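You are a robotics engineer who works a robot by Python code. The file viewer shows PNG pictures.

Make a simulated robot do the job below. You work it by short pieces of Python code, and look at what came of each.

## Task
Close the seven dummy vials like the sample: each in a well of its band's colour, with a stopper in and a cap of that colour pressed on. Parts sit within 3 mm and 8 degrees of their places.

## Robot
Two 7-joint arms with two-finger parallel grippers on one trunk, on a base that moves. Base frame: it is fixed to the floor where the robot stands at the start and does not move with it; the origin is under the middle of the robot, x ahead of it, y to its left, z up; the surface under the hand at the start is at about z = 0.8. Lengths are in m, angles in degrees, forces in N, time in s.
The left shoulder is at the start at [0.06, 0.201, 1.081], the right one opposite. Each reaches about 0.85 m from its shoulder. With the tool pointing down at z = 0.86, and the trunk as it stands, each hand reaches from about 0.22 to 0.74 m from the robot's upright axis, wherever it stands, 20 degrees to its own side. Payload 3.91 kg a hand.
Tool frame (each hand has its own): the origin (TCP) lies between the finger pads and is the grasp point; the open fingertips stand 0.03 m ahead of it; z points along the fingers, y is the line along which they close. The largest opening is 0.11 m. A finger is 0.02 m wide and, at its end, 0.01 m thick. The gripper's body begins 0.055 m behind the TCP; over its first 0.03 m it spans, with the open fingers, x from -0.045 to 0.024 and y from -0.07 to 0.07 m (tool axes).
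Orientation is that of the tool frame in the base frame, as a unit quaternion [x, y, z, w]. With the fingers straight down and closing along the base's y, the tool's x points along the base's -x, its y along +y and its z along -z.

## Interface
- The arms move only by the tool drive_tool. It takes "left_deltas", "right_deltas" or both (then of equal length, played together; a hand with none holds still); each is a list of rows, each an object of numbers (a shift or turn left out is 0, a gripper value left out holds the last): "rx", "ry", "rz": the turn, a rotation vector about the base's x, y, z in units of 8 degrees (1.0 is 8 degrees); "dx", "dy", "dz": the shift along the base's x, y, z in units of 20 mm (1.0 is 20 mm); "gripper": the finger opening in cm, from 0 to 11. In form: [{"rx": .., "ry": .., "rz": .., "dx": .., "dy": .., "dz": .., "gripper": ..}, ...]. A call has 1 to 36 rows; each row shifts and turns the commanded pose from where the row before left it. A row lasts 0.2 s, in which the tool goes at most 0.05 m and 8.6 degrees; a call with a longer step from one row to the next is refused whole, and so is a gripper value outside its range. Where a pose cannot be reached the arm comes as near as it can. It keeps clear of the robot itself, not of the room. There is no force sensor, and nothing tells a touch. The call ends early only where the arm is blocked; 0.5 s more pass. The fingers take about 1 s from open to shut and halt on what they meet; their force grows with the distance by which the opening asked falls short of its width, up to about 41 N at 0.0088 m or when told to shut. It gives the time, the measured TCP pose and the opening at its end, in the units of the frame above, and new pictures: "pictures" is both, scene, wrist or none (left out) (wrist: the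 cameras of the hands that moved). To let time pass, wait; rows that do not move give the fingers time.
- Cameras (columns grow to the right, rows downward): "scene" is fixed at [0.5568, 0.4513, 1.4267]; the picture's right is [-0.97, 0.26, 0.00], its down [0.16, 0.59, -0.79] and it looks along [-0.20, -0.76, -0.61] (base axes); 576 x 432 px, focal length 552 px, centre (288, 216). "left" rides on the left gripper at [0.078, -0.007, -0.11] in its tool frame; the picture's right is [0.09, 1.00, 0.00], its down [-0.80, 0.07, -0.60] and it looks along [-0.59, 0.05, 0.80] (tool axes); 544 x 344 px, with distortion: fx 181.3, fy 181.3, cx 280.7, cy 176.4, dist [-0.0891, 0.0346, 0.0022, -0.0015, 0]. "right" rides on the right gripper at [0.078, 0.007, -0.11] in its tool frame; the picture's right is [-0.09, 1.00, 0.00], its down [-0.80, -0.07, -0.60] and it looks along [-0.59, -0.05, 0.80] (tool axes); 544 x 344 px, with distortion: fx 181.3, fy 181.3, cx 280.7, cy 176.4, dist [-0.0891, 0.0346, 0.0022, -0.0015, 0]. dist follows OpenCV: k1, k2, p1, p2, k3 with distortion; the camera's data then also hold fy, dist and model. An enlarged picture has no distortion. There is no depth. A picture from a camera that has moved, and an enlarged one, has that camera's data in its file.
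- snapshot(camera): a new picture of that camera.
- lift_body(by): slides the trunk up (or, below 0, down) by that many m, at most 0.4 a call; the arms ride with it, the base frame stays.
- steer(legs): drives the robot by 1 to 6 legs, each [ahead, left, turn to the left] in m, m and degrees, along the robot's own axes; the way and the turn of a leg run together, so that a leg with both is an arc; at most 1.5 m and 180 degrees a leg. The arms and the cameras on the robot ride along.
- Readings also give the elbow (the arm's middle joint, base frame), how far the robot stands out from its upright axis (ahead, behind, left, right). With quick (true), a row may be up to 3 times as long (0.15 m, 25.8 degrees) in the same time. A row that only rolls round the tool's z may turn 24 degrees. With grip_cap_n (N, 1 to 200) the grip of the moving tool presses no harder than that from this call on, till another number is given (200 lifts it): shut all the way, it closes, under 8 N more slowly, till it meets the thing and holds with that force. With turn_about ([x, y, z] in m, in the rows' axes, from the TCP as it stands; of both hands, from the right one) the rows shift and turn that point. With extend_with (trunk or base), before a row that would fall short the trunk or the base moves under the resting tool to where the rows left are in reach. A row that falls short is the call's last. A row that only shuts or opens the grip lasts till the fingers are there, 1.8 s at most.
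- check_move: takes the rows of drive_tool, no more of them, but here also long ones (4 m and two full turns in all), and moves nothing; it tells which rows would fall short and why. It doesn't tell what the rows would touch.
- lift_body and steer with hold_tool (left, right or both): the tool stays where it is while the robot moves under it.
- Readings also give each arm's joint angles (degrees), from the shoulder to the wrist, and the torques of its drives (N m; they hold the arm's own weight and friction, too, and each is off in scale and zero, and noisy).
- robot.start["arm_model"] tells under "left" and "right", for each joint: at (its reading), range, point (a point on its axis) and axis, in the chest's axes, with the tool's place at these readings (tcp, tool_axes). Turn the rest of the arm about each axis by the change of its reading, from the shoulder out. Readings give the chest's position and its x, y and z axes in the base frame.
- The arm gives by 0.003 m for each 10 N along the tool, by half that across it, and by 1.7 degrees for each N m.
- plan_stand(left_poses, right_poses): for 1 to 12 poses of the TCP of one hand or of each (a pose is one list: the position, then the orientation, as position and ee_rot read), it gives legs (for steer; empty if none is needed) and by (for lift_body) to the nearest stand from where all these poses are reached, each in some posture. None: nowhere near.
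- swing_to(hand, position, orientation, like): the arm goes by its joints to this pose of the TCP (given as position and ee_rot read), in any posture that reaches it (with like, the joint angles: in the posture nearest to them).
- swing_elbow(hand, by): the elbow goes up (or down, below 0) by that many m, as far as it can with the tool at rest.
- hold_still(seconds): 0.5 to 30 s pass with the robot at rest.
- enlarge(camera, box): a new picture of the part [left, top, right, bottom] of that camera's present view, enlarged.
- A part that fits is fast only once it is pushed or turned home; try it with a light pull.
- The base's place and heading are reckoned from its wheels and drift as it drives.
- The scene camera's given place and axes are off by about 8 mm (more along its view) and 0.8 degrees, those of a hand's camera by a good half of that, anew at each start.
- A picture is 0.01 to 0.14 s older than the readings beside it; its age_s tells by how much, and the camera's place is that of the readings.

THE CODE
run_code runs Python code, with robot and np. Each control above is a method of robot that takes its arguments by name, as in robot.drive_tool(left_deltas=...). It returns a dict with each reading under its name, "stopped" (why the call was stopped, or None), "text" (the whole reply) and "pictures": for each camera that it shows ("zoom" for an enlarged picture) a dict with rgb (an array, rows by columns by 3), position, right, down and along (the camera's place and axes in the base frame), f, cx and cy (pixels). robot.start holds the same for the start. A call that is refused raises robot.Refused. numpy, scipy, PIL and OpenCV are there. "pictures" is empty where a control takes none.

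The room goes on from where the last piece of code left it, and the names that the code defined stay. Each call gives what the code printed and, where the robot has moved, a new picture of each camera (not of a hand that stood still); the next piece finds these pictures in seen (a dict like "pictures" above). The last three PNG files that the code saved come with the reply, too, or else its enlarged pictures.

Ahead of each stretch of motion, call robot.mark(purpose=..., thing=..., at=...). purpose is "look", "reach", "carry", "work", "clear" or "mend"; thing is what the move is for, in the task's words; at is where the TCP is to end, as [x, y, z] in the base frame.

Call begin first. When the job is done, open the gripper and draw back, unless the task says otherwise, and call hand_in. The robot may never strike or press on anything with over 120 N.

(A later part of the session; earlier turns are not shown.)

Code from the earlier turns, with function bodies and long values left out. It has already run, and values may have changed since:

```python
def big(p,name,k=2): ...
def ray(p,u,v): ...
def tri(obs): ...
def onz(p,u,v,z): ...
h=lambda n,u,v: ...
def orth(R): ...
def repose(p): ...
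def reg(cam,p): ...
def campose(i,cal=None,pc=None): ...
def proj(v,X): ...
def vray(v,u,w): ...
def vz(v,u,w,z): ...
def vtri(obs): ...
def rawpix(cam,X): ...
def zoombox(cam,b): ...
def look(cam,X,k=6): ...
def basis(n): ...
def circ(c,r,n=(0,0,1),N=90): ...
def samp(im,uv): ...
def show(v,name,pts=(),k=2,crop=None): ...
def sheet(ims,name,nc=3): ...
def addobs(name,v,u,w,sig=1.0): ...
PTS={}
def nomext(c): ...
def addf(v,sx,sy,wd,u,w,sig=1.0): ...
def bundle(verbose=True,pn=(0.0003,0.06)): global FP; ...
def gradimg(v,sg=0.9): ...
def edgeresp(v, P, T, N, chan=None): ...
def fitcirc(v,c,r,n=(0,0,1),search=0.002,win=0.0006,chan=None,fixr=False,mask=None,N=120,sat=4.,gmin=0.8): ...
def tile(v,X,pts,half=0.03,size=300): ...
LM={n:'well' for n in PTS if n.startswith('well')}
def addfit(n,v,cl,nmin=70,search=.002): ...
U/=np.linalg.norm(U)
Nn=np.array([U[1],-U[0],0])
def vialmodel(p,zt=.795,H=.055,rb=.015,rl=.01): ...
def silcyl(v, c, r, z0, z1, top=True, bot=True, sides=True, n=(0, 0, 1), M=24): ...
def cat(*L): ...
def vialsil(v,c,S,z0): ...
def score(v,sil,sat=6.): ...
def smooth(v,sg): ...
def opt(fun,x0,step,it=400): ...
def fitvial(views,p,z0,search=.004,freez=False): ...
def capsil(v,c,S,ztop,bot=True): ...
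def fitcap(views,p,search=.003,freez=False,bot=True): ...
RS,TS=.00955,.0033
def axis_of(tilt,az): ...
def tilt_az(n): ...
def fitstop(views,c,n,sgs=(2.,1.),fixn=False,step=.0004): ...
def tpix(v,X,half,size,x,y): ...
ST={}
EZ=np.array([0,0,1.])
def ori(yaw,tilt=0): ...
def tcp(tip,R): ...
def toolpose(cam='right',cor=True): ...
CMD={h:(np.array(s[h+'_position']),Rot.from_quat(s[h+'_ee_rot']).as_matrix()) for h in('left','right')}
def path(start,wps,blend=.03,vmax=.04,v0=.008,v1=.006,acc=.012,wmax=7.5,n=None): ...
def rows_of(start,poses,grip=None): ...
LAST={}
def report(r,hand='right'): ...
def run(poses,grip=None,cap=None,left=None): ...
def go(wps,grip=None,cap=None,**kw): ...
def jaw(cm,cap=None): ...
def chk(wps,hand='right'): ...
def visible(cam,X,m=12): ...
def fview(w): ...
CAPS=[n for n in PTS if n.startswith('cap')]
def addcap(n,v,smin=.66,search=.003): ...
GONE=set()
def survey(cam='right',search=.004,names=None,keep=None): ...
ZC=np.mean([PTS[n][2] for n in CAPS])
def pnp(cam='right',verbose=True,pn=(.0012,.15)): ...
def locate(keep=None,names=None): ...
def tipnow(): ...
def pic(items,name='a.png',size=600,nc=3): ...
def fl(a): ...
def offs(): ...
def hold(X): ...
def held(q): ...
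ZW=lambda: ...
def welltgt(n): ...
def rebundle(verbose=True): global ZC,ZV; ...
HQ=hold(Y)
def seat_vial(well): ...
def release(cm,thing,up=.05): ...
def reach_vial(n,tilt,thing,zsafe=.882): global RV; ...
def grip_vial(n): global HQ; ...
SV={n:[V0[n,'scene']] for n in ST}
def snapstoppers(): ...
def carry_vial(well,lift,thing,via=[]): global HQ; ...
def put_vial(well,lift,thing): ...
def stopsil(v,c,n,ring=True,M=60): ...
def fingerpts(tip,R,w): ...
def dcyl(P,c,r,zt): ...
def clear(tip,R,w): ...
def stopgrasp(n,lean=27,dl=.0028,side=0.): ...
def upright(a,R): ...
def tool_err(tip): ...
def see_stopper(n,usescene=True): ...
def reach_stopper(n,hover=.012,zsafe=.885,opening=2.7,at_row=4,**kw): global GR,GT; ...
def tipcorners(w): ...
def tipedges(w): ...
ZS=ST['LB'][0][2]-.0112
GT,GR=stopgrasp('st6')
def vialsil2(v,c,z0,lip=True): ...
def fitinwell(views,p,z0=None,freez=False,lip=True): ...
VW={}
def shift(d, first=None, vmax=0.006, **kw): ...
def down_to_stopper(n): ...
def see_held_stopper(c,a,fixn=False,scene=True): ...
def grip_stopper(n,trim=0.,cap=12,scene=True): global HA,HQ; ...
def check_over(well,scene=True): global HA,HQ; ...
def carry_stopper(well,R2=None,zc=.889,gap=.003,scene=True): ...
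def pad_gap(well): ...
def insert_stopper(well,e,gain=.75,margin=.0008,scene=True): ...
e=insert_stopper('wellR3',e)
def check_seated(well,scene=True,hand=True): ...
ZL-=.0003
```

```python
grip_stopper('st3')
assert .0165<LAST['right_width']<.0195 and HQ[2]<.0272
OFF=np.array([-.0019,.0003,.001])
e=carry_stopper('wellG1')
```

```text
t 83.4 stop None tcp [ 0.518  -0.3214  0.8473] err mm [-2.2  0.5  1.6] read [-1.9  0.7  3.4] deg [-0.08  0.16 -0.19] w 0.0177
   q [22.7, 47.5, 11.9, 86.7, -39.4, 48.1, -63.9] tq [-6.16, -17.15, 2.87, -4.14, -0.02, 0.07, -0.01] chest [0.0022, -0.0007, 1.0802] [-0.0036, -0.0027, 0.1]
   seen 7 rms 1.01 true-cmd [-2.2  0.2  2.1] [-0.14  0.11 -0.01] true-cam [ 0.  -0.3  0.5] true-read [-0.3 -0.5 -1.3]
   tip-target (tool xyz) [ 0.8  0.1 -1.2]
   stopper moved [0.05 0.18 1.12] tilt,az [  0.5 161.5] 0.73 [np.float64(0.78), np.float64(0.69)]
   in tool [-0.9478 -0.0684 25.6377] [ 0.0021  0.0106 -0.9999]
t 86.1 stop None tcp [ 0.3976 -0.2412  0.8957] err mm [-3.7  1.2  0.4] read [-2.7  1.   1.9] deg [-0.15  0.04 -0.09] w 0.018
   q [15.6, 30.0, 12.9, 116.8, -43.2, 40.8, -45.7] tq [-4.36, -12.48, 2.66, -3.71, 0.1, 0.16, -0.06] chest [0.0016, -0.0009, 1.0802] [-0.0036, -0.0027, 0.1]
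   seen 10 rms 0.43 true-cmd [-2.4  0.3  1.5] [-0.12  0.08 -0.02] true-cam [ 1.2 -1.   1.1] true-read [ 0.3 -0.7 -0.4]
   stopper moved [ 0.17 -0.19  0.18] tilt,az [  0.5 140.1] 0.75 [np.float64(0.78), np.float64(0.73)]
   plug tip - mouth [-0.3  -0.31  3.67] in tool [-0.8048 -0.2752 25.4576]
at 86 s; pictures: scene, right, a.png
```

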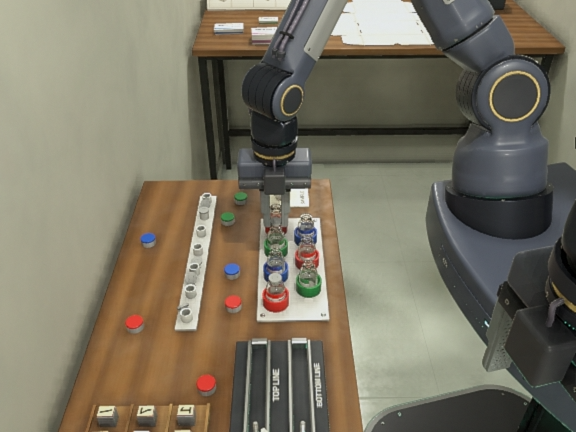

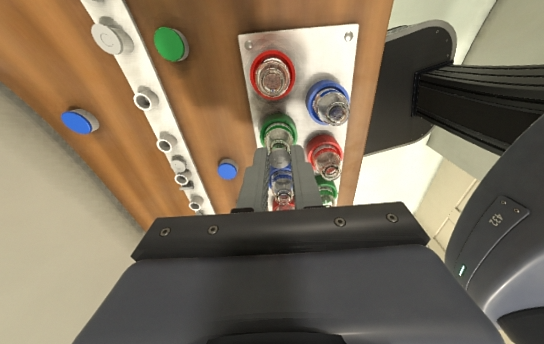

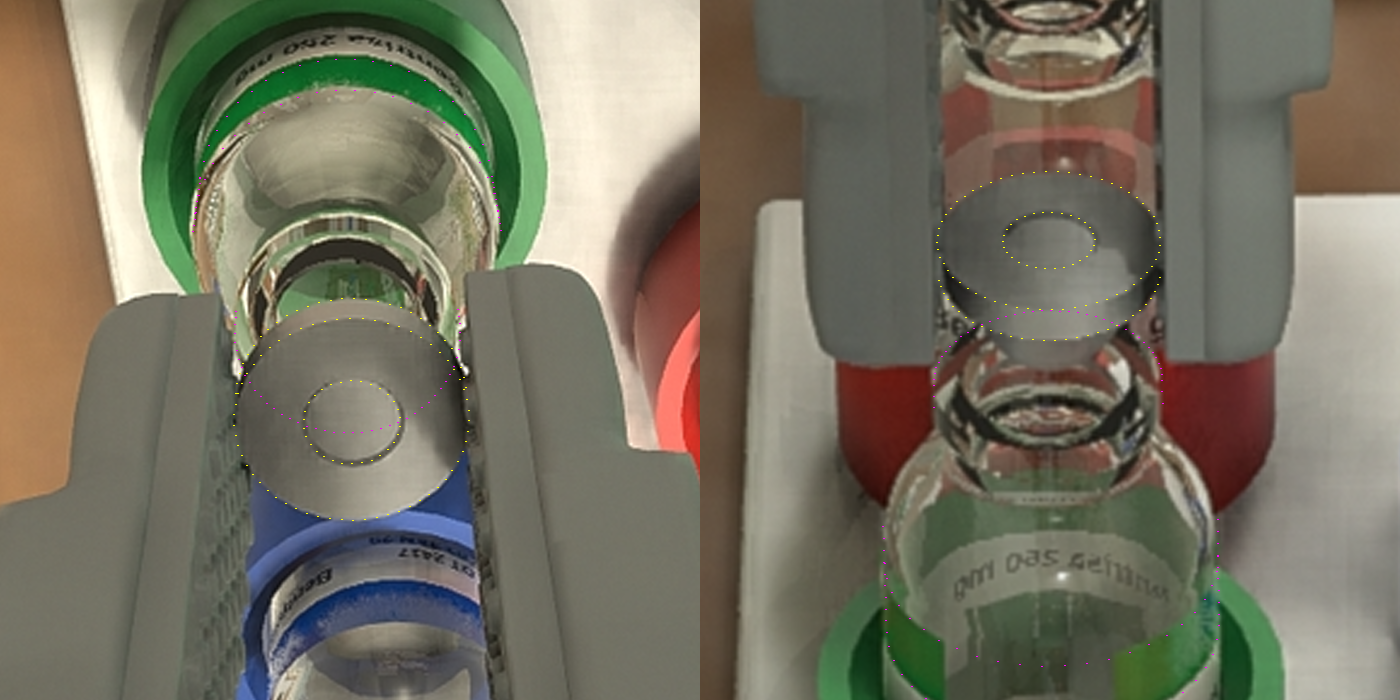

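```python
e=insert_stopper('wellG1',e)
assert e[2]<-.003 and np.linalg.norm(e[:2])<.0015
release(2.7,'stopper',up=.03);locate()
d=check_seated('wellG1');assert abs(d[2])<.001
OFF=np.array([-.0022,.0003,.0013])
reach_stopper('st2',hover=0.,zsafe=.875)
```

```text
down -9.6
t 87.4 stop None tcp [ 0.3989 -0.2407  0.8868] err mm [-2.5  1.5  1.1] read [-1.3  0.8  3.4] deg [-0.2   0.13 -0.01] w 0.0181
   q [15.3, 31.4, 12.1, 116.8, -44.4, 39.4, -44.7] tq [-4.98, -11.3, 2.3, -3.53, 0.09, 0.12, 0.02] chest [0.0015, -0.0008, 1.0802] [-0.0036, -0.0027, 0.1]
   seen 10 rms 0.48 true-cmd [-2.2  0.4  2.1] [-0.12  0.07 -0.06] true-cam [ 0.4 -1.   1. ] true-read [-0.9 -0.3 -1.3]
   stopper moved [ 0.06 -0.09  0.11] tilt,az [ 1.1 63.3] 0.76 [np.float64(0.78), np.float64(0.74)]
   plug tip - mouth [ 0.07 -0.17 -5.23] in tool [-0.7295 -0.3586 25.3461]
   pad gap 1.4
t 88.3 stop None tcp [ 0.3993 -0.2406  0.8861] err mm [-2.1  1.6  0.3] read [-1.2  1.4  2.4] deg [-0.15  0.12 -0.09] w 0.0268
   q [15.2, 31.5, 12.0, 116.9, -44.4, 39.4, -44.5] tq [-4.46, -11.87, 2.41, -3.34, 0.02, 0.04, -0.04] chest [0.0017, -0.0009, 1.0801] [-0.0036, -0.0027, 0.1]
   seen 10 rms 0.38 true-cmd [-2.2  0.8  1.4] [-0.12  0.13 -0.06] true-cam [-0.1 -0.8  1.1] true-read [-1.  -0.5 -0.9]
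   seated? top - expected [-0.25 -0.49  0.07] tilt [  1.2 -28.5] 0.77
t 90.6 stop None tcp [ 0.5058 -0.3683  0.8452] err mm [-2.8  1.7 -0.1] read [-1.9  0.1  0.6] deg [-0.15  0.14 -0.11] w 0.0268
   q [28.5, 46.1, 12.2, 85.8, -38.5, 48.2, -70.7] tq [-5.56, -17.08, 2.64, -4.06, -0.06, -0.03, 0.02] chest [0.0019, -0.0012, 1.0802] [-0.0036, -0.0027, 0.1]
   seen 5 rms 0.44 true-cmd [-2.3  0.   0.7] [-0.1   0.12 -0.05] true-cam [ 0.5 -1.7  0.7] true-read [-0.4 -0.1  0.1]
   tip-target (tool xyz) [0.3 0.  0.6]
   stopper seen-known [ 0.08 -0.07  0.13] 0.81 [np.float64(0.84), np.float64(0.76)]
at 91 s; pictures: scene, right, a.png
```

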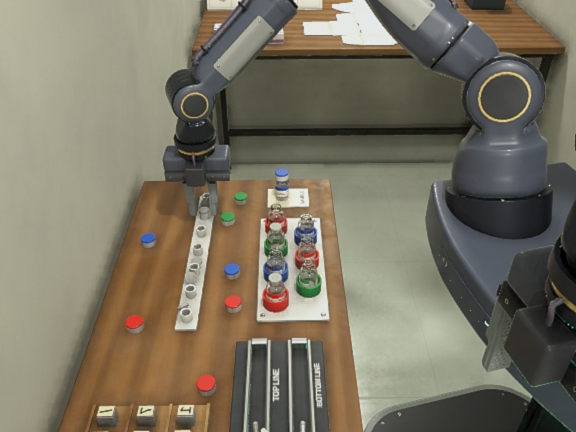

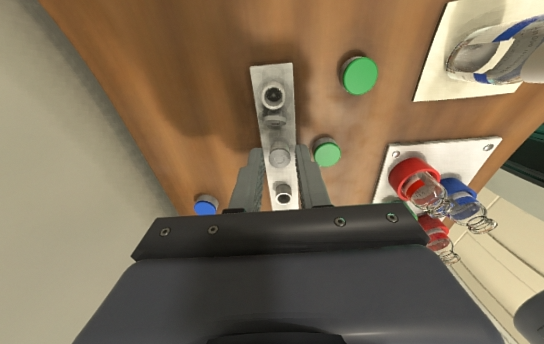

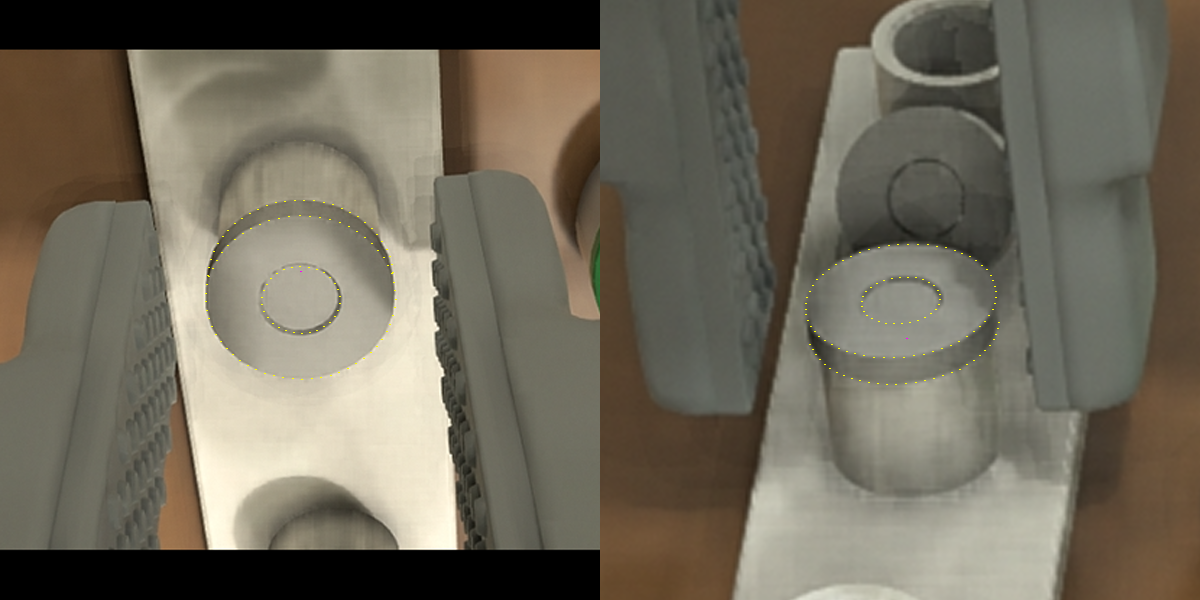

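```python
for k_,n in((1,'sl2'),(2,'sl3'),(5,'sl6')):PTS[n]=PTS['sl1']+(PTS['sl7']-PTS['sl1'])*k_/6
LM['sl3']=LM['sl6']='sl'
SLV=[PTS['sl%d'%k_] for k_ in range(1,8)]
snapstoppers_=[look('right',ST['LA'][0])];SV['LA']+=snapstoppers_
grip_stopper('st2')
assert .0165<LAST['right_width']<.0195 and HQ[2]<.0272
LM['sl2']='sl'
e=carry_stopper('wellR1')
```

```text
t 92.1 stop None tcp [ 0.5052 -0.3687  0.8464] err mm [-3.4  1.3  1.1] read [-2.7  0.3  1.3] deg [-0.22 -0.19 -0.08] w 0.018
   q [28.5, 45.9, 12.1, 86.2, -38.6, 47.7, -70.5] tq [-5.81, -17.21, 2.59, -3.94, -0.1, 0.02, 0.02] chest [0.0019, -0.0011, 1.0802] [-0.0036, -0.0027, 0.1]
   seen 5 rms 0.32 true-cmd [-2.9  0.3  0.6] [-0.2  -0.18 -0.07] true-cam [ 0.5 -1.  -0.5] true-read [-0.2 -0.  -0.7]
   tip-target (tool xyz) [0.3 0.5 0.7]
   stopper moved [-0.31  0.34 -0.07] tilt,az [  1.5 -55.2] 0.72 [np.float64(0.78), np.float64(0.69)]
   in tool [-0.5316 -0.1808 24.9492] [ 0.02   -0.0236 -0.9995]
t 94.8 stop None tcp [ 0.3852 -0.298   0.8959] err mm [-2.4  1.2  1.5] read [-3.4 -0.6  0.8] deg [ 0.4   0.08 -0.05] w 0.018
   q [25.9, 26.8, 13.6, 117.0, -41.8, 39.8, -57.0] tq [-4.37, -12.64, 2.42, -3.77, 0.05, 0.15, -0.05] chest [0.0016, -0.001, 1.0805] [-0.0036, -0.0027, 0.1]
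   seen 9 rms 0.31 true-cmd [-1.9 -0.4  1. ] [ 0.3   0.12 -0.03] true-cam [ 0.5 -1.6 -0.6] true-read [1.5 0.2 0.2]
   stopper moved [ 0.   -0.29  0.35] tilt,az [   0.4 -149.7] 0.76 [np.float64(0.79), np.float64(0.74)]
   plug tip - mouth [ 0.31 -0.82  3.01] in tool [-0.2531 -0.2521 24.6026]
at 95 s; pictures: scene, right, a.png
```

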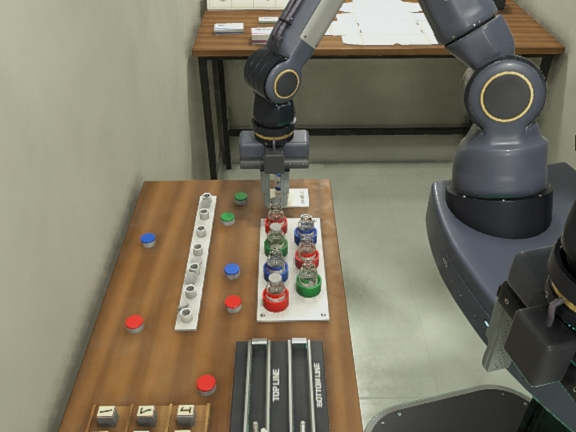

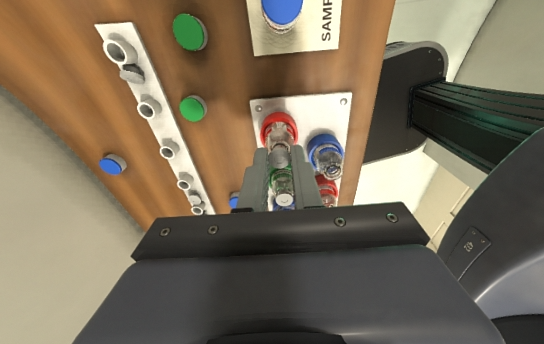

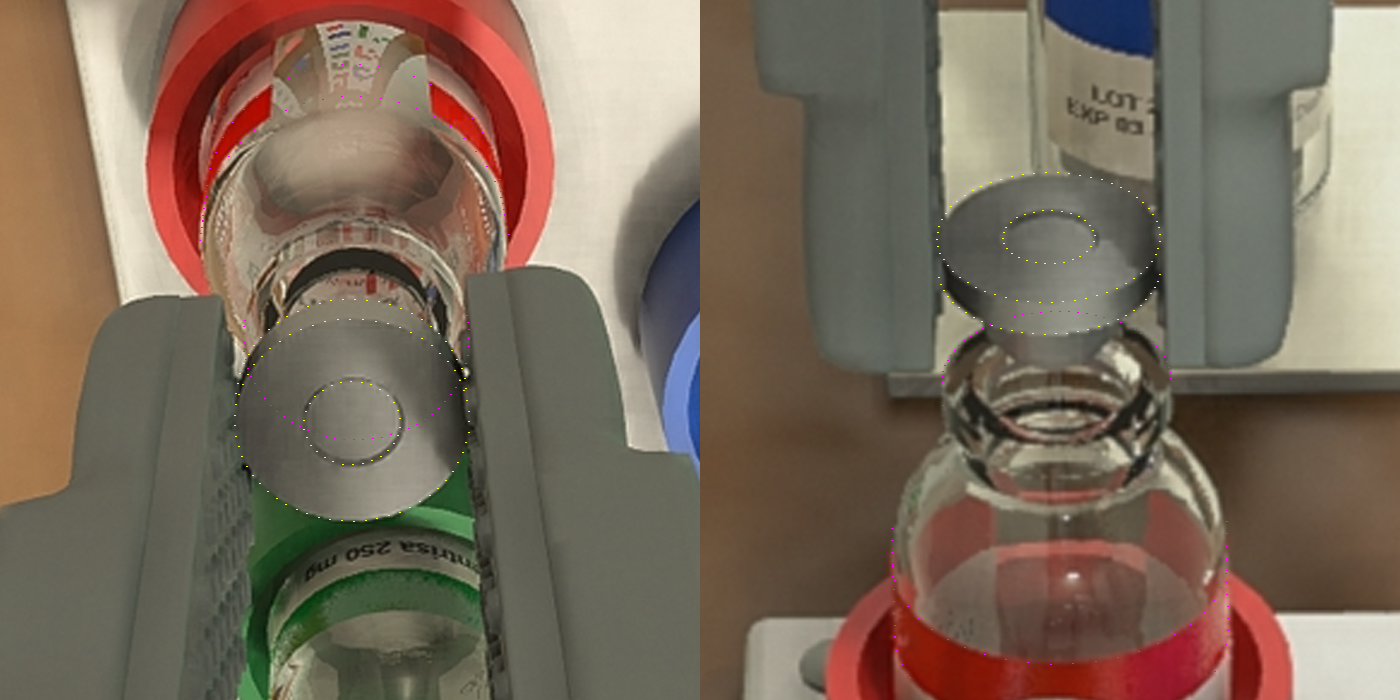

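```python
e=insert_stopper('wellR1',e)
assert e[2]<-.003 and np.linalg.norm(e[:2])<.0015
release(2.7,'stopper',up=.03);locate()
d=check_seated('wellR1');assert abs(d[2])<.001
OFF=np.array([-.0022,.0005,.001])
reach_stopper('LB',hover=0.,zsafe=.875)
```

```text
down -8.1
t 96.3 stop None tcp [ 0.3854 -0.2958  0.8885] err mm [-2.   2.7  2.2] read [-1.7  1.9  2.5] deg [ 0.32  0.09 -0.  ] w 0.018
   q [25.5, 27.9, 12.8, 117.2, -43.0, 38.6, -55.8] tq [-4.29, -11.67, 2.28, -3.05, 0.13, 0.07, -0.05] chest [0.0015, -0.001, 1.0805] [-0.0036, -0.0027, 0.1]
   seen 9 rms 0.59 true-cmd [-1.6  0.3  1.6] [ 0.23  0.07 -0.03] true-cam [ 0.3 -2.4 -0.6] true-read [ 0.  -1.7 -0.9]
   stopper moved [-0.04  0.09 -0.06] tilt,az [   0.4 -120. ] 0.76 [np.float64(0.81), np.float64(0.72)]
   plug tip - mouth [ 0.3   0.55 -4.45] in tool [-0.3291 -0.1927 24.6667]
   pad gap 1.5
t 96.8 stop None tcp [ 0.3848 -0.2967  0.8868] err mm [-2.6  1.8  0.5] read [-1.9 -0.6  1.4] deg [0.26 0.19 0.01] w 0.0271
   q [25.4, 28.0, 12.7, 117.2, -43.0, 38.5, -55.7] tq [-4.22, -11.8, 2.19, -3.49, 0.0, 0.01, -0.04] chest [0.0016, -0.001, 1.0804] [-0.0036, -0.0027, 0.1]
   seen 9 rms 0.38 true-cmd [-1.8  0.5  0.9] [ 0.26  0.16 -0.01] true-cam [ 0.8 -1.3  0.5] true-read [ 0.1  1.  -0.5]
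   seated? top - expected [0.04 0.16 0.06] tilt [  0.2 -87. ] 0.75
t 99.0 stop None tcp [ 0.5363 -0.2439  0.8386] err mm [-2.3 -1.9  0.7] read [-0.5 -0.8  1.3] deg [0.17 0.09 0.06] w 0.0271
   q [14.4, 52.4, 12.7, 85.2, -41.5, 48.7, -53.6] tq [-6.18, -16.87, 2.9, -4.3, -0.05, -0.02, -0.05] chest [0.0021, -0.0009, 1.0805] [-0.0036, -0.0027, 0.1]
   seen 7 rms 0.48 true-cmd [-1.5 -2.1  1.4] [0.14 0.03 0.02] true-cam [ 0.8 -0.2  0.7] true-read [-1.  -1.3  0.1]
   tip-target (tool xyz) [ 2.3 -1.3 -0.4]
   stopper seen-known [ 0.11  0.18 -0.29] 0.73 [np.float64(0.77), np.float64(0.68)]
at 99 s; pictures: scene, right, a.png
```

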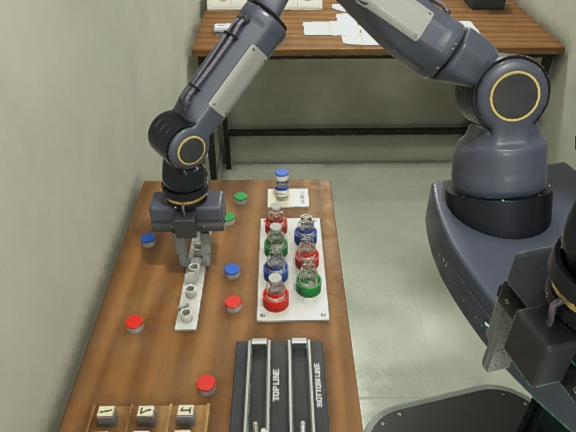

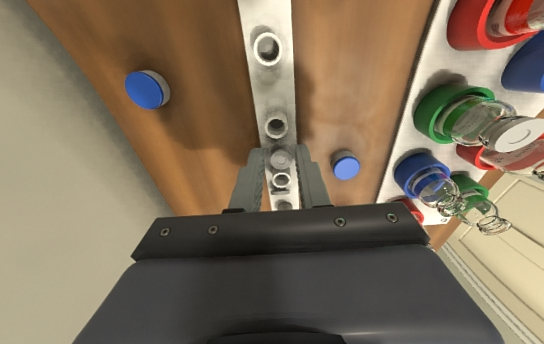

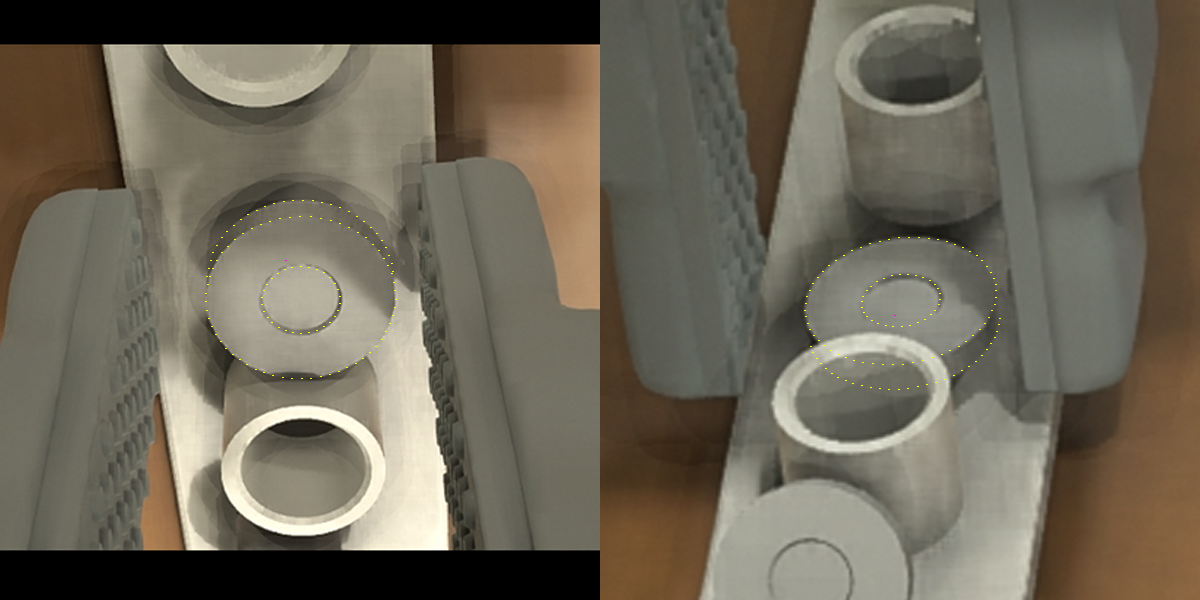

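```python
R=toolpose()[1];d=R@np.array([-.0008,.0009,.0008])
ST['LB']=(ST['LB'][0]+[0,.0001,-.0002],EZ.copy())
grip_stopper('LB',d)
assert .0165<LAST['right_width']<.0195 and HQ[2]<.0272
def carry_stopper(well,R2=None,zc=.889,gap=.003,scene=True,away=0.):
    p0,R1=CMD['right'];R2=R1 if R2 is None else R2
    tg=np.r_[VW[well][:2],ZL+.0113+gap];end=tg-R2@HQ-OFF
    robot.mark(purpose='carry',thing='stopper into a vial',at=fl(end-[0,0,gap+.006]))
    dz=zc-held(HQ)[2]
    a=path(CMD['right'],[(p0+[0,0,dz]+away,R1),(end+[0,0,zc-tg[2]],R2),(end,R2)],blend=.018,v0=.004,acc=.009,v1=.004)
    run(a+[a[-1]]*2)
    return check_over(well,scene)
OFF=np.array([-.0019,.0001,.001])
e=carry_stopper('wellB2',away=-U*.008)
```

```text
t 100.4 stop None tcp [ 0.5352 -0.24    0.838 ] err mm [-2.7  0.9  0.9] read [-1.5  0.5  2.1] deg [0.05 0.06 0.04] w 0.0179
   q [14.1, 52.5, 12.6, 85.4, -41.5, 48.6, -53.3] tq [-6.44, -16.43, 3.02, -4.32, 0.01, 0.02, -0.03] chest [0.002, -0.0008, 1.0805] [-0.0036, -0.0027, 0.1]
   seen 7 rms 0.35 true-cmd [-2.  -0.7  1.4] [0.09 0.13 0.06] true-cam [ 0.7 -1.6  0.4] true-read [-0.5 -1.1 -0.8]
   tip-target (tool xyz) [0.2 0.5 0.4]
   stopper moved [-0.23  0.29  0.3 ] tilt,az [ 0.3 45. ] 0.68 [np.float64(0.75), np.float64(0.63)]
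   in tool [-0.5712 -0.187  25.0151] [-0.0055 -0.0002 -1.    ]
t 103.3 stop None tcp [ 0.4112 -0.1814  0.8965] err mm [-4.3  1.4  1.8] read [-3.  -0.1  0.5] deg [0.1  0.28 0.04] w 0.0179
   q [6.9, 35.0, 13.6, 114.3, -43.7, 42.2, -36.1] tq [-4.63, -12.2, 2.53, -3.38, -0.02, 0.0, -0.01] chest [0.0016, 0.0009, 1.0811] [-0.0036, -0.0027, 0.1]
   seen 11 rms 0.39 true-cmd [-2.7  0.2  0.6] [0.07 0.19 0.06] true-cam [ 1.5 -1.2 -1.2] true-read [0.3 0.4 0.1]
   stopper moved [ 0.07 -0.01 -0.12] tilt,az [  1.  160.8] 0.75 [np.float64(0.8), np.float64(0.71)]
   plug tip - mouth [-0.67  0.08  2.47] in tool [-0.581  -0.2584 25.131 ]
at 103 s; pictures: scene, right, a.png
```

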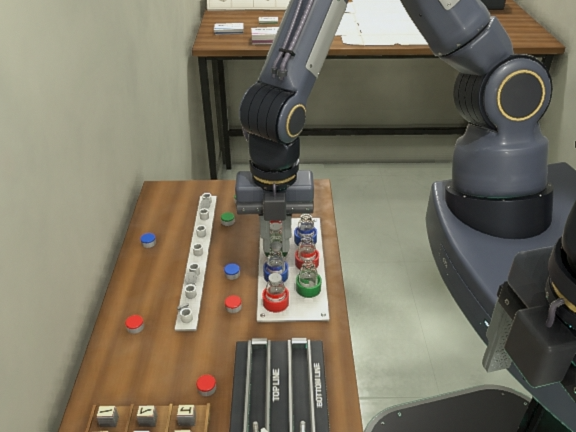

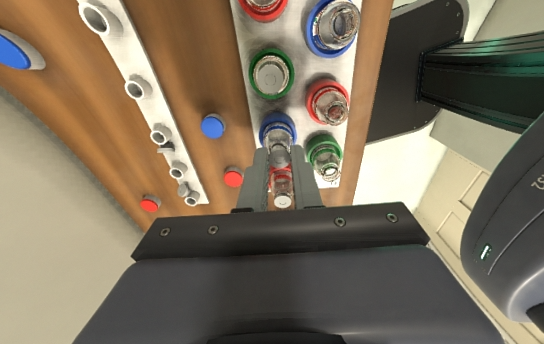

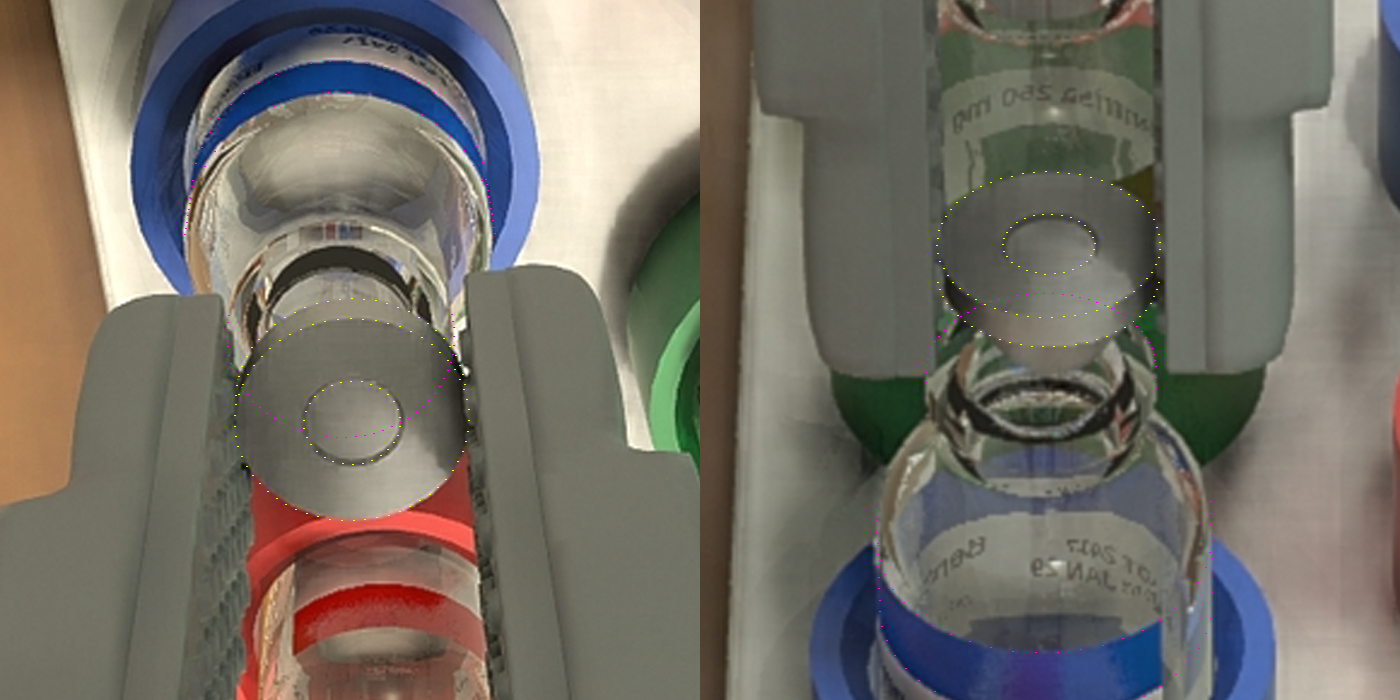

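```python
e=insert_stopper('wellB2',e)
assert e[2]<-.003 and np.linalg.norm(e[:2])<.0015
release(2.7,'stopper',up=.03);locate()
d=check_seated('wellB2');assert abs(d[2])<.001
def clear(tip,R,w):
    P=fingerpts(tip,R,w);m=np.abs((P-PTS['sl4'])@Nn)<.016
    return [float(round(1000*x,1)) for x in(min(dcyl(P,c,.0087,c[2]) for c in SLV),(P[m,2].min()-ZS) if m.any() else 1,min(dcyl(P,PTS[n],.0126,ZC) for n in CAPS if n not in GONE))]
for n in('LC','LA','LD'):
    for lean in(20,24,28):
        for side in(0,.002,.004):
            tip,R=stopgrasp(n,lean=lean,side=side*np.sign(stopgrasp(n)[1][2,0]))
            print(n,lean,side,[clear(tip+[0,0,h_],R,w) for h_,w in((.005,.027),(0,.027),(0,.018))])
```

```text
down -8.1
t 104.6 stop None tcp [ 0.4149 -0.182   0.8869] err mm [-1.   0.9  0.3] read [-1.1  1.9  2.8] deg [0.13 0.15 0.08] w 0.0179
   q [6.8, 36.2, 13.0, 114.0, -44.5, 41.3, -35.7] tq [-5.45, -12.48, 2.47, -3.61, -0.02, 0.01, 0.01] chest [0.0017, 0.0009, 1.0811] [-0.0036, -0.0027, 0.1]
   seen 11 rms 0.41 true-cmd [-1.5  0.5  1.5] [0.08 0.13 0.06] true-cam [-0.4 -0.4  1.2] true-read [-0.3 -1.4 -1.3]
   stopper moved [ 0.   -0.11  0.04] tilt,az [ 1.  51.1] 0.76 [np.float64(0.8), np.float64(0.75)]
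   plug tip - mouth [ 0.83  0.08 -4.69] in tool [-0.4771 -0.2881 25.0908]
   pad gap 1.7
t 105.4 stop None tcp [ 0.4146 -0.1822  0.8867] err mm [-1.3  0.8  0. ] read [-1.4  1.8  2.5] deg [0.12 0.19 0.08] w 0.027
   q [6.8, 36.2, 13.0, 114.1, -44.5, 41.2, -35.7] tq [-5.17, -12.47, 2.54, -3.43, 0.01, 0.05, -0.01] chest [0.0016, 0.0009, 1.0811] [-0.0036, -0.0027, 0.1]
   seen 10 rms 0.46 true-cmd [-1.8  0.4  1.2] [0.08 0.17 0.07] true-cam [-0.5 -0.4  1.2] true-read [-0.4 -1.4 -1.2]
   seated? top - expected [ 0.17  0.17 -0.18] tilt [   1.2 -108.9] 0.78
LC 20 0 [[5.4, 8.4, 29.7], [5.4, 3.4, 27.9], [2.3, 3.4, 31.2]]
LC 20 0.002 [[4.3, 9.0, 29.4], [4.3, 4.0, 27.6], [0.9, 4.0, 31.0]]
LC 20 0.004 [[3.5, 9.7, 29.2], [3.4, 4.7, 27.5], [-0.4, 4.7, 30.9]]
LC 24 0 [[5.5, 7.8, 30.0], [5.5, 2.8, 28.5], [2.4, 2.8, 31.8]]
LC 24 0.002 [[4.6, 8.6, 29.7], [4.4, 3.6, 28.4], [1.0, 3.6, 31.7]]
LC 24 0.004 [[4.0, 9.4, 29.6], [3.5, 4.4, 28.3], [-0.3, 4.4, 31.6]]
LC 28 0 [[5.7, 7.2, 30.2], [5.6, 2.2, 29.2], [2.5, 2.2, 32.4]]
LC 28 0.002 [[5.0, 8.2, 30.0], [4.5, 3.2, 28.8], [1.1, 3.2, 32.3]]
LC 28 0.004 [[4.7, 9.1, 29.9], [3.6, 4.1, 28.6], [-0.1, 4.1, 32.3]]
LA 20 0 [[6.4, 8.5, 17.2], [6.4, 3.5, 13.6], [3.2, 3.5, 16.4]]
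LA 20 0.002 [[5.4, 9.2, 18.6], [5.3, 4.2, 15.0], [1.8, 4.2, 17.7]]
LA 20 0.004 [[4.6, 9.9, 20.0], [4.5, 4.9, 16.5], [0.6, 4.9, 19.1]]
LA 24 0 [[6.5, 7.9, 16.2], [6.5, 2.9, 12.6], [3.3, 2.9, 15.6]]
LA 24 0.002 [[5.6, 8.7, 17.6], [5.4, 3.7, 14.1], [1.9, 3.7, 16.9]]
LA 24 0.004 [[5.1, 9.6, 19.1], [4.5, 4.6, 15.7], [0.7, 4.6, 18.3]]
LA 28 0 [[6.7, 7.4, 15.2], [6.5, 2.4, 11.8], [3.4, 2.4, 14.9]]
LA 28 0.002 [[6.0, 8.3, 16.6], [5.5, 3.3, 13.3], [2.0, 3.3, 16.2]]
LA 28 0.004 [[5.6, 9.3, 18.2], [4.6, 4.3, 14.8], [0.8, 4.3, 17.6]]
LD 20 0 [[4.4, 8.3, 31.9], [1.7, 3.3, 30.1], [1.7, 3.3, 34.4]]
LD 20 0.002 [[4.8, 8.9, 32.0], [3.6, 3.9, 30.1], [1.1, 3.9, 34.4]]
LD 20 0.004 [[4.1, 9.6, 32.2], [4.0, 4.6, 30.2], [-0.0, 4.6, 34.5]]
LD 24 0 [[3.9, 7.7, 31.6], [0.7, 2.7, 29.9], [0.7, 2.7, 34.2]]
LD 24 0.002 [[5.0, 8.5, 31.7], [2.6, 3.5, 29.9], [1.2, 3.5, 34.2]]
LD 24 0.004 [[4.5, 9.3, 31.9], [4.0, 4.3, 30.0], [0.1, 4.3, 34.3]]
LD 28 0 [[3.4, 7.1, 31.2], [-0.1, 2.1, 29.7], [-0.1, 2.1, 34.1]]
LD 28 0.002 [[5.3, 8.0, 31.3], [1.8, 3.0, 29.7], [1.3, 3.0, 34.1]]
LD 28 0.004 [[5.0, 9.0, 31.5], [3.7, 4.0, 29.8], [0.2, 4.0, 34.1]]
at 105 s; pictures: scene, right, a.png
```

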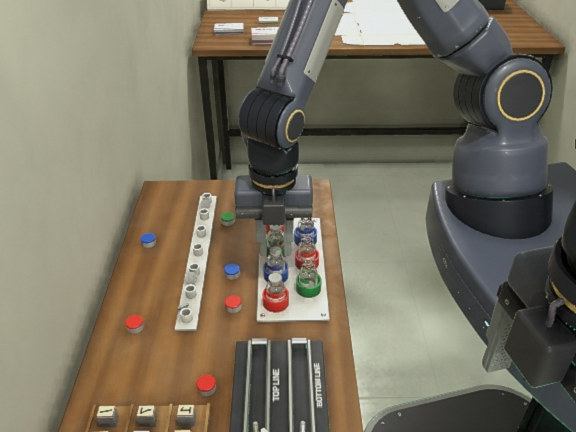

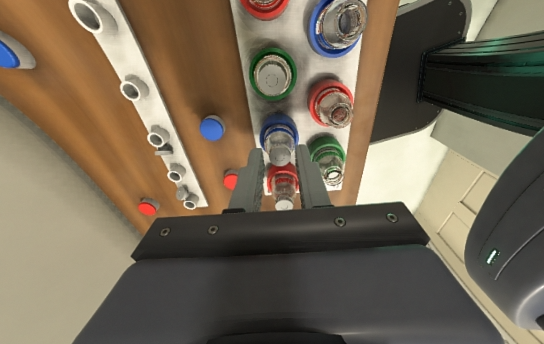

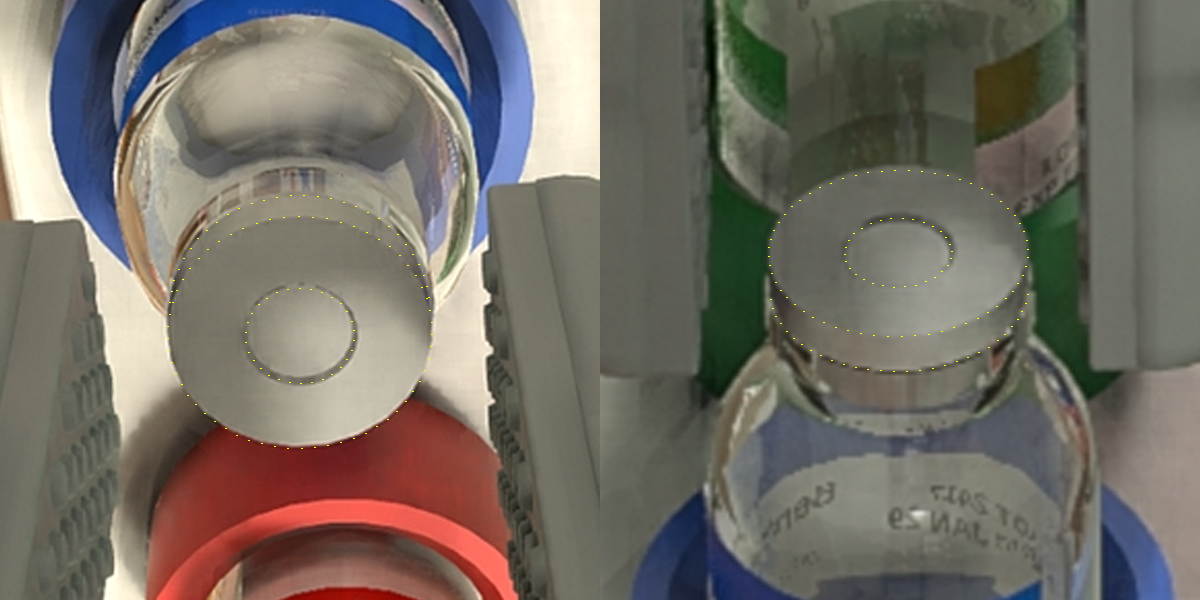

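```python
def reach_stopper(n,hover=.012,zsafe=.885,opening=2.7,at_row=4,settle=0,**kw):
    global GT,GR
    GT,GR=stopgrasp(n,**kw);p0,Rn=CMD['right'];g=tcp(GT,GR)-OFF
    robot.mark(purpose='reach',thing='stopper',at=fl(g))
    up=np.r_[p0[:2],max(p0[2]+.015,zsafe-.03*Rn[2,2])];ab=np.r_[g[:2],min(up[2],zsafe-.03*GR[2,2])]
    a=path(CMD['right'],[(up,Rn),(ab,GR),(g+[0,0,hover],GR)],blend=.02,v1=.004)
    run(a+[a[-1]]*settle,{at_row:opening})
    locate();print('   tip-target (tool xyz)',tool_err(GT+[0,0,hover]),'base',((tipnow()-GT)*1000).round(1))
    vh,vs=see_stopper(n);c,a=ST[n]
    pic([(v,c,[stopsil(v,c,a)[0],tipnow()],.03) for v in(vh,vs)])
OFF=np.array([-.002,.0003,.001])
reach_stopper('LC',hover=.010,zsafe=.878,settle=2,lean=26)
```

```text
t 107.7 stop None tcp [ 0.5506 -0.1921  0.8463] err mm [-3.9  2.3  1.3] read [-2.6  1.1  0.9] deg [ 0.1   0.26 -0.08] w 0.027
   q [-5.2, 64.0, 4.8, 72.5, -51.1, 70.8, -36.2] tq [-7.18, -18.7, 1.99, -4.53, -0.27, 0.4, -0.03] chest [0.0023, 0.0004, 1.0801] [-0.0036, -0.0027, 0.1]
   seen 10 rms 0.3 true-cmd [-2.7  1.1  1.1] [ 0.13  0.18 -0.01] true-cam [ 1.2 -1.2 -0.2] true-read [-0.1  0.1  0.1]
   tip-target (tool xyz) [-0.6  1.  -0.3] base [-0.8  0.9 10. ]
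   stopper seen-known [ 0.03 -0.01  0.09] 0.66 [np.float64(0.73), np.float64(0.6)]
at 108 s; pictures: scene, right, a.png
```

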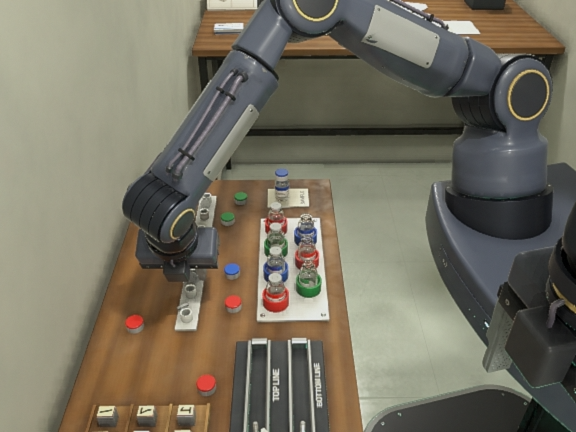

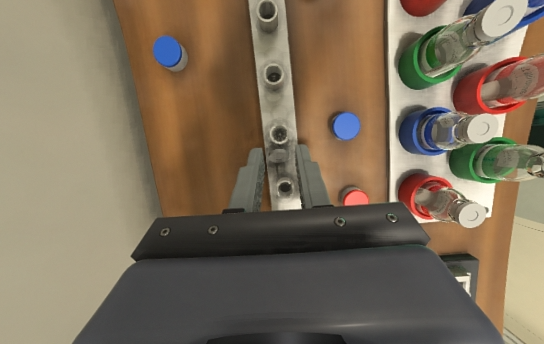

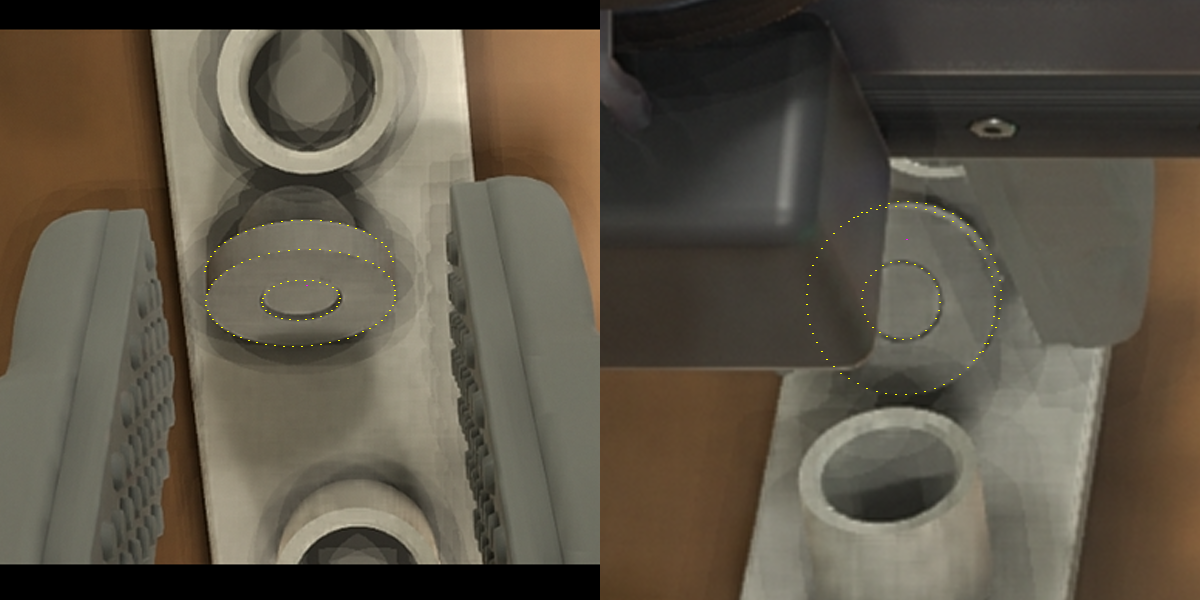

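```python
def down_to_stopper(n,gain=.65):
    d=GT-tipnow();d[:2]*=gain;shift(d,first=.4);locate();e=tool_err(GT);print('   tip-target (tool xyz)',e,clear(tipnow(),toolpose()[1],.018))
    vh,vs=see_stopper(n,usescene=False);c,a=ST[n]
    pic([(v,c,[stopsil(v,c,a)[0],tipedges(LAST['right_width'])],.025) for v in(vh,vs)],size=500);return e
e=down_to_stopper('LC')
```

```text
t 108.4 stop None tcp [ 0.5515 -0.1934  0.8373] err mm [-3.6  1.6  2.2] read [-3.   1.1  2.2] deg [ 0.16  0.21 -0.11] w 0.027
   q [-5.0, 65.1, 4.5, 72.1, -51.3, 70.1, -36.0] tq [-7.53, -18.78, 1.81, -4.47, -0.34, 0.42, 0.02] chest [0.0024, 0.0004, 1.0801] [-0.0036, -0.0027, 0.1]
   seen 9 rms 0.29 true-cmd [-2.7  1.8  2. ] [ 0.1   0.19 -0.  ] true-cam [ 0.9  0.1 -0.2] true-read [ 0.3  0.6 -0.2]
   tip-target (tool xyz) [-0.3  0.5 -1.2] [3.4, 3.4, 32.7]
   stopper seen-known [-0.07  0.06 -0.19] 0.74 [np.float64(0.73), np.float64(0.41)]
at 108 s; pictures: scene, right, a.png
```

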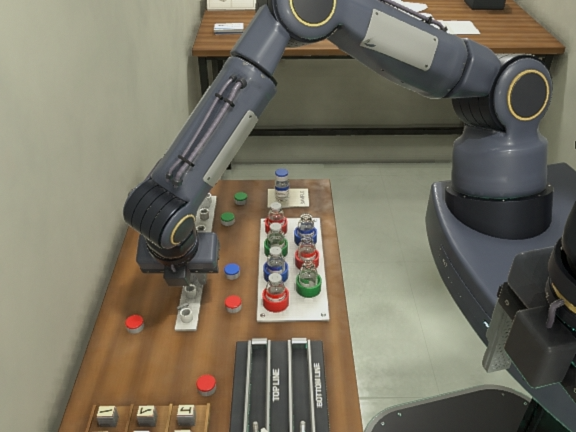

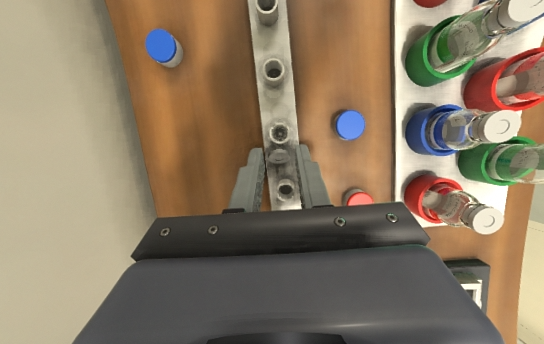

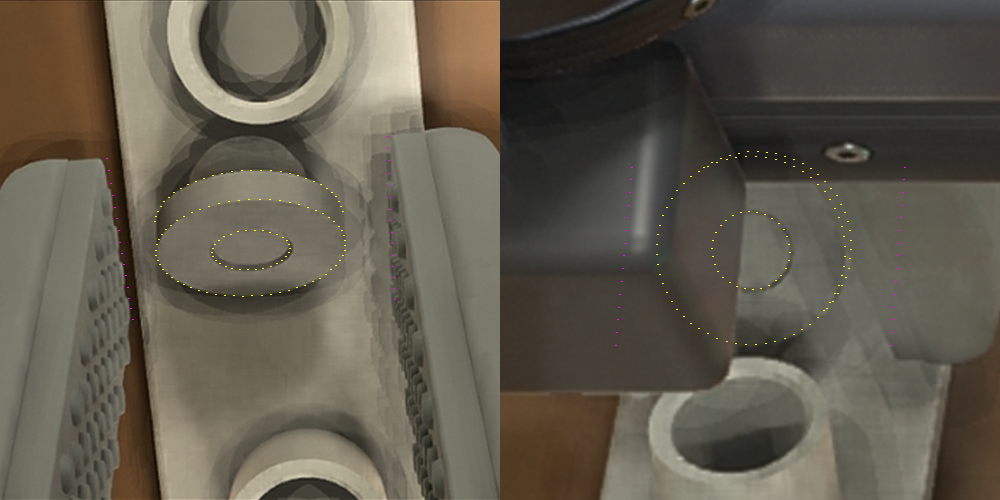

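```python
R=toolpose()[1]
grip_stopper('LC',R@np.array([.0002,-.0002,.0013]),scene=False)
```

```text
t 110.4 stop None tcp [ 0.5522 -0.1941  0.8369] err mm [-2.8  1.7  3. ] read [-3.2  1.6  3.5] deg [-0.12  0.09  0.07] w 0.0179
   q [-5.1, 65.1, 4.3, 72.3, -51.6, 69.8, -35.7] tq [-6.77, -18.52, 1.86, -4.28, -0.26, 0.4, -0.05] chest [0.0023, 0.0004, 1.0801] [-0.0036, -0.0027, 0.1]
   seen 9 rms 0.42 true-cmd [-2.8  1.3  2.5] [-0.14 -0.05  0.02] true-cam [ 0.  -0.4 -0.5] true-read [ 0.4 -0.3 -1.1]
   tip-target (tool xyz) [ 0.6  0.1 -0.2]
   stopper moved [-0.06 -0.1  -0.36] tilt,az [55.1 74.6] 0.71 [np.float64(0.72), np.float64(0.35)]
   in tool [-1.4437 -0.1155 26.2822] [-0.4846 -0.0096 -0.8747]
at 110 s; pictures: scene, right, a.png
```

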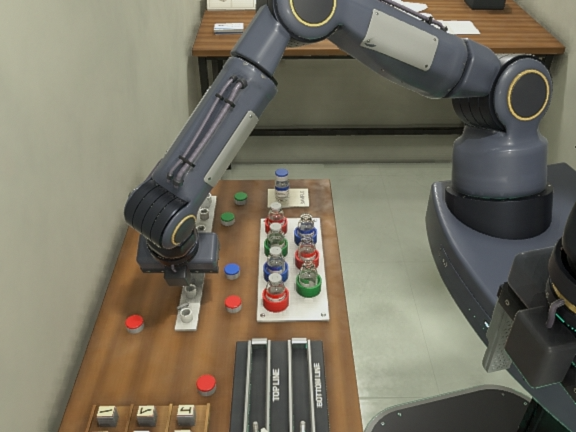

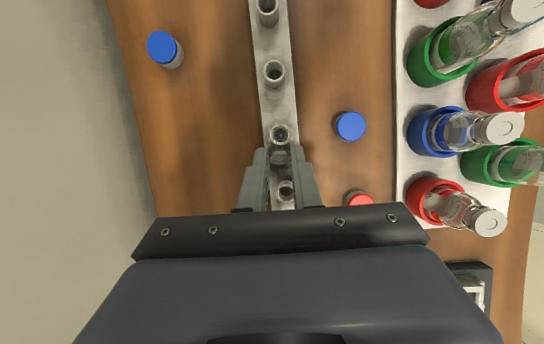

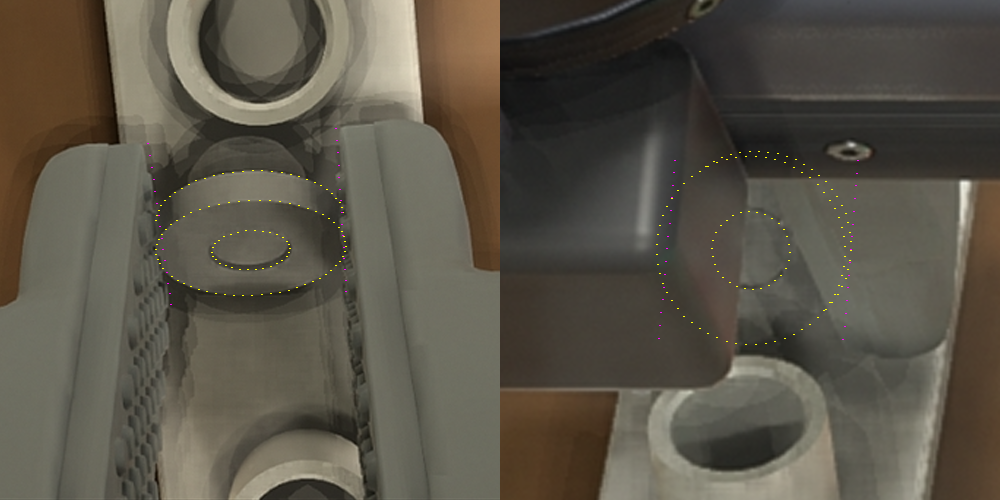

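```python
HQ=HQ+np.array([0,0,-.0003])
R1=CMD['right'][1];R2=upright(R1@HA,R1);print(R2)
tg=np.r_[VW['wellR2'][:2],ZL+.0143];p0=CMD['right'][0]
t=chk([(p0+[0,0,.075],R1),(tg-R2@HQ+[0,0,.02],R2),(tg-R2@HQ-[0,0,.01],R2)]);print(t)
assert t.startswith('every')
OFF=np.array([-.002,.0005,.0012])
e=carry_stopper('wellR2',R2,away=U*.012,gap=.004)
```

```text
[[-0.2239 -0.9653  0.1346]
 [-0.8456  0.261   0.4656]
 [-0.4846 -0.0096 -0.8747]]
every row is in reach
t 113.8 stop None tcp [ 0.3537 -0.2145  0.8937] err mm [-1.3 -0.7  1.2] read [-1.6 -0.3  3.2] deg [0.02 0.15 0.04] w 0.0179
   q [52.7, 29.6, 37.1, 127.8, -17.9, 24.4, -80.4] tq [-3.64, -11.74, 3.28, -2.49, 0.32, 0.06, 0.01] chest [0.0008, -0.001, 1.0816] [-0.0036, -0.0027, 0.1]
   seen 12 rms 0.35 true-cmd [-1.5 -1.5  0.6] [ 0.04  0.19 -0.04] true-cam [-0.2 -0.8 -0.6] true-read [ 0.1 -1.2 -2.6]
   stopper moved [-0.16 -0.11 -0.04] tilt,az [  0.6 119.4] 0.77 [np.float64(0.81), np.float64(0.76)]
   plug tip - mouth [ 0.35 -2.2   3.34] in tool [-1.2965  0.012  25.9479]
at 114 s; pictures: scene, right, a.png
```

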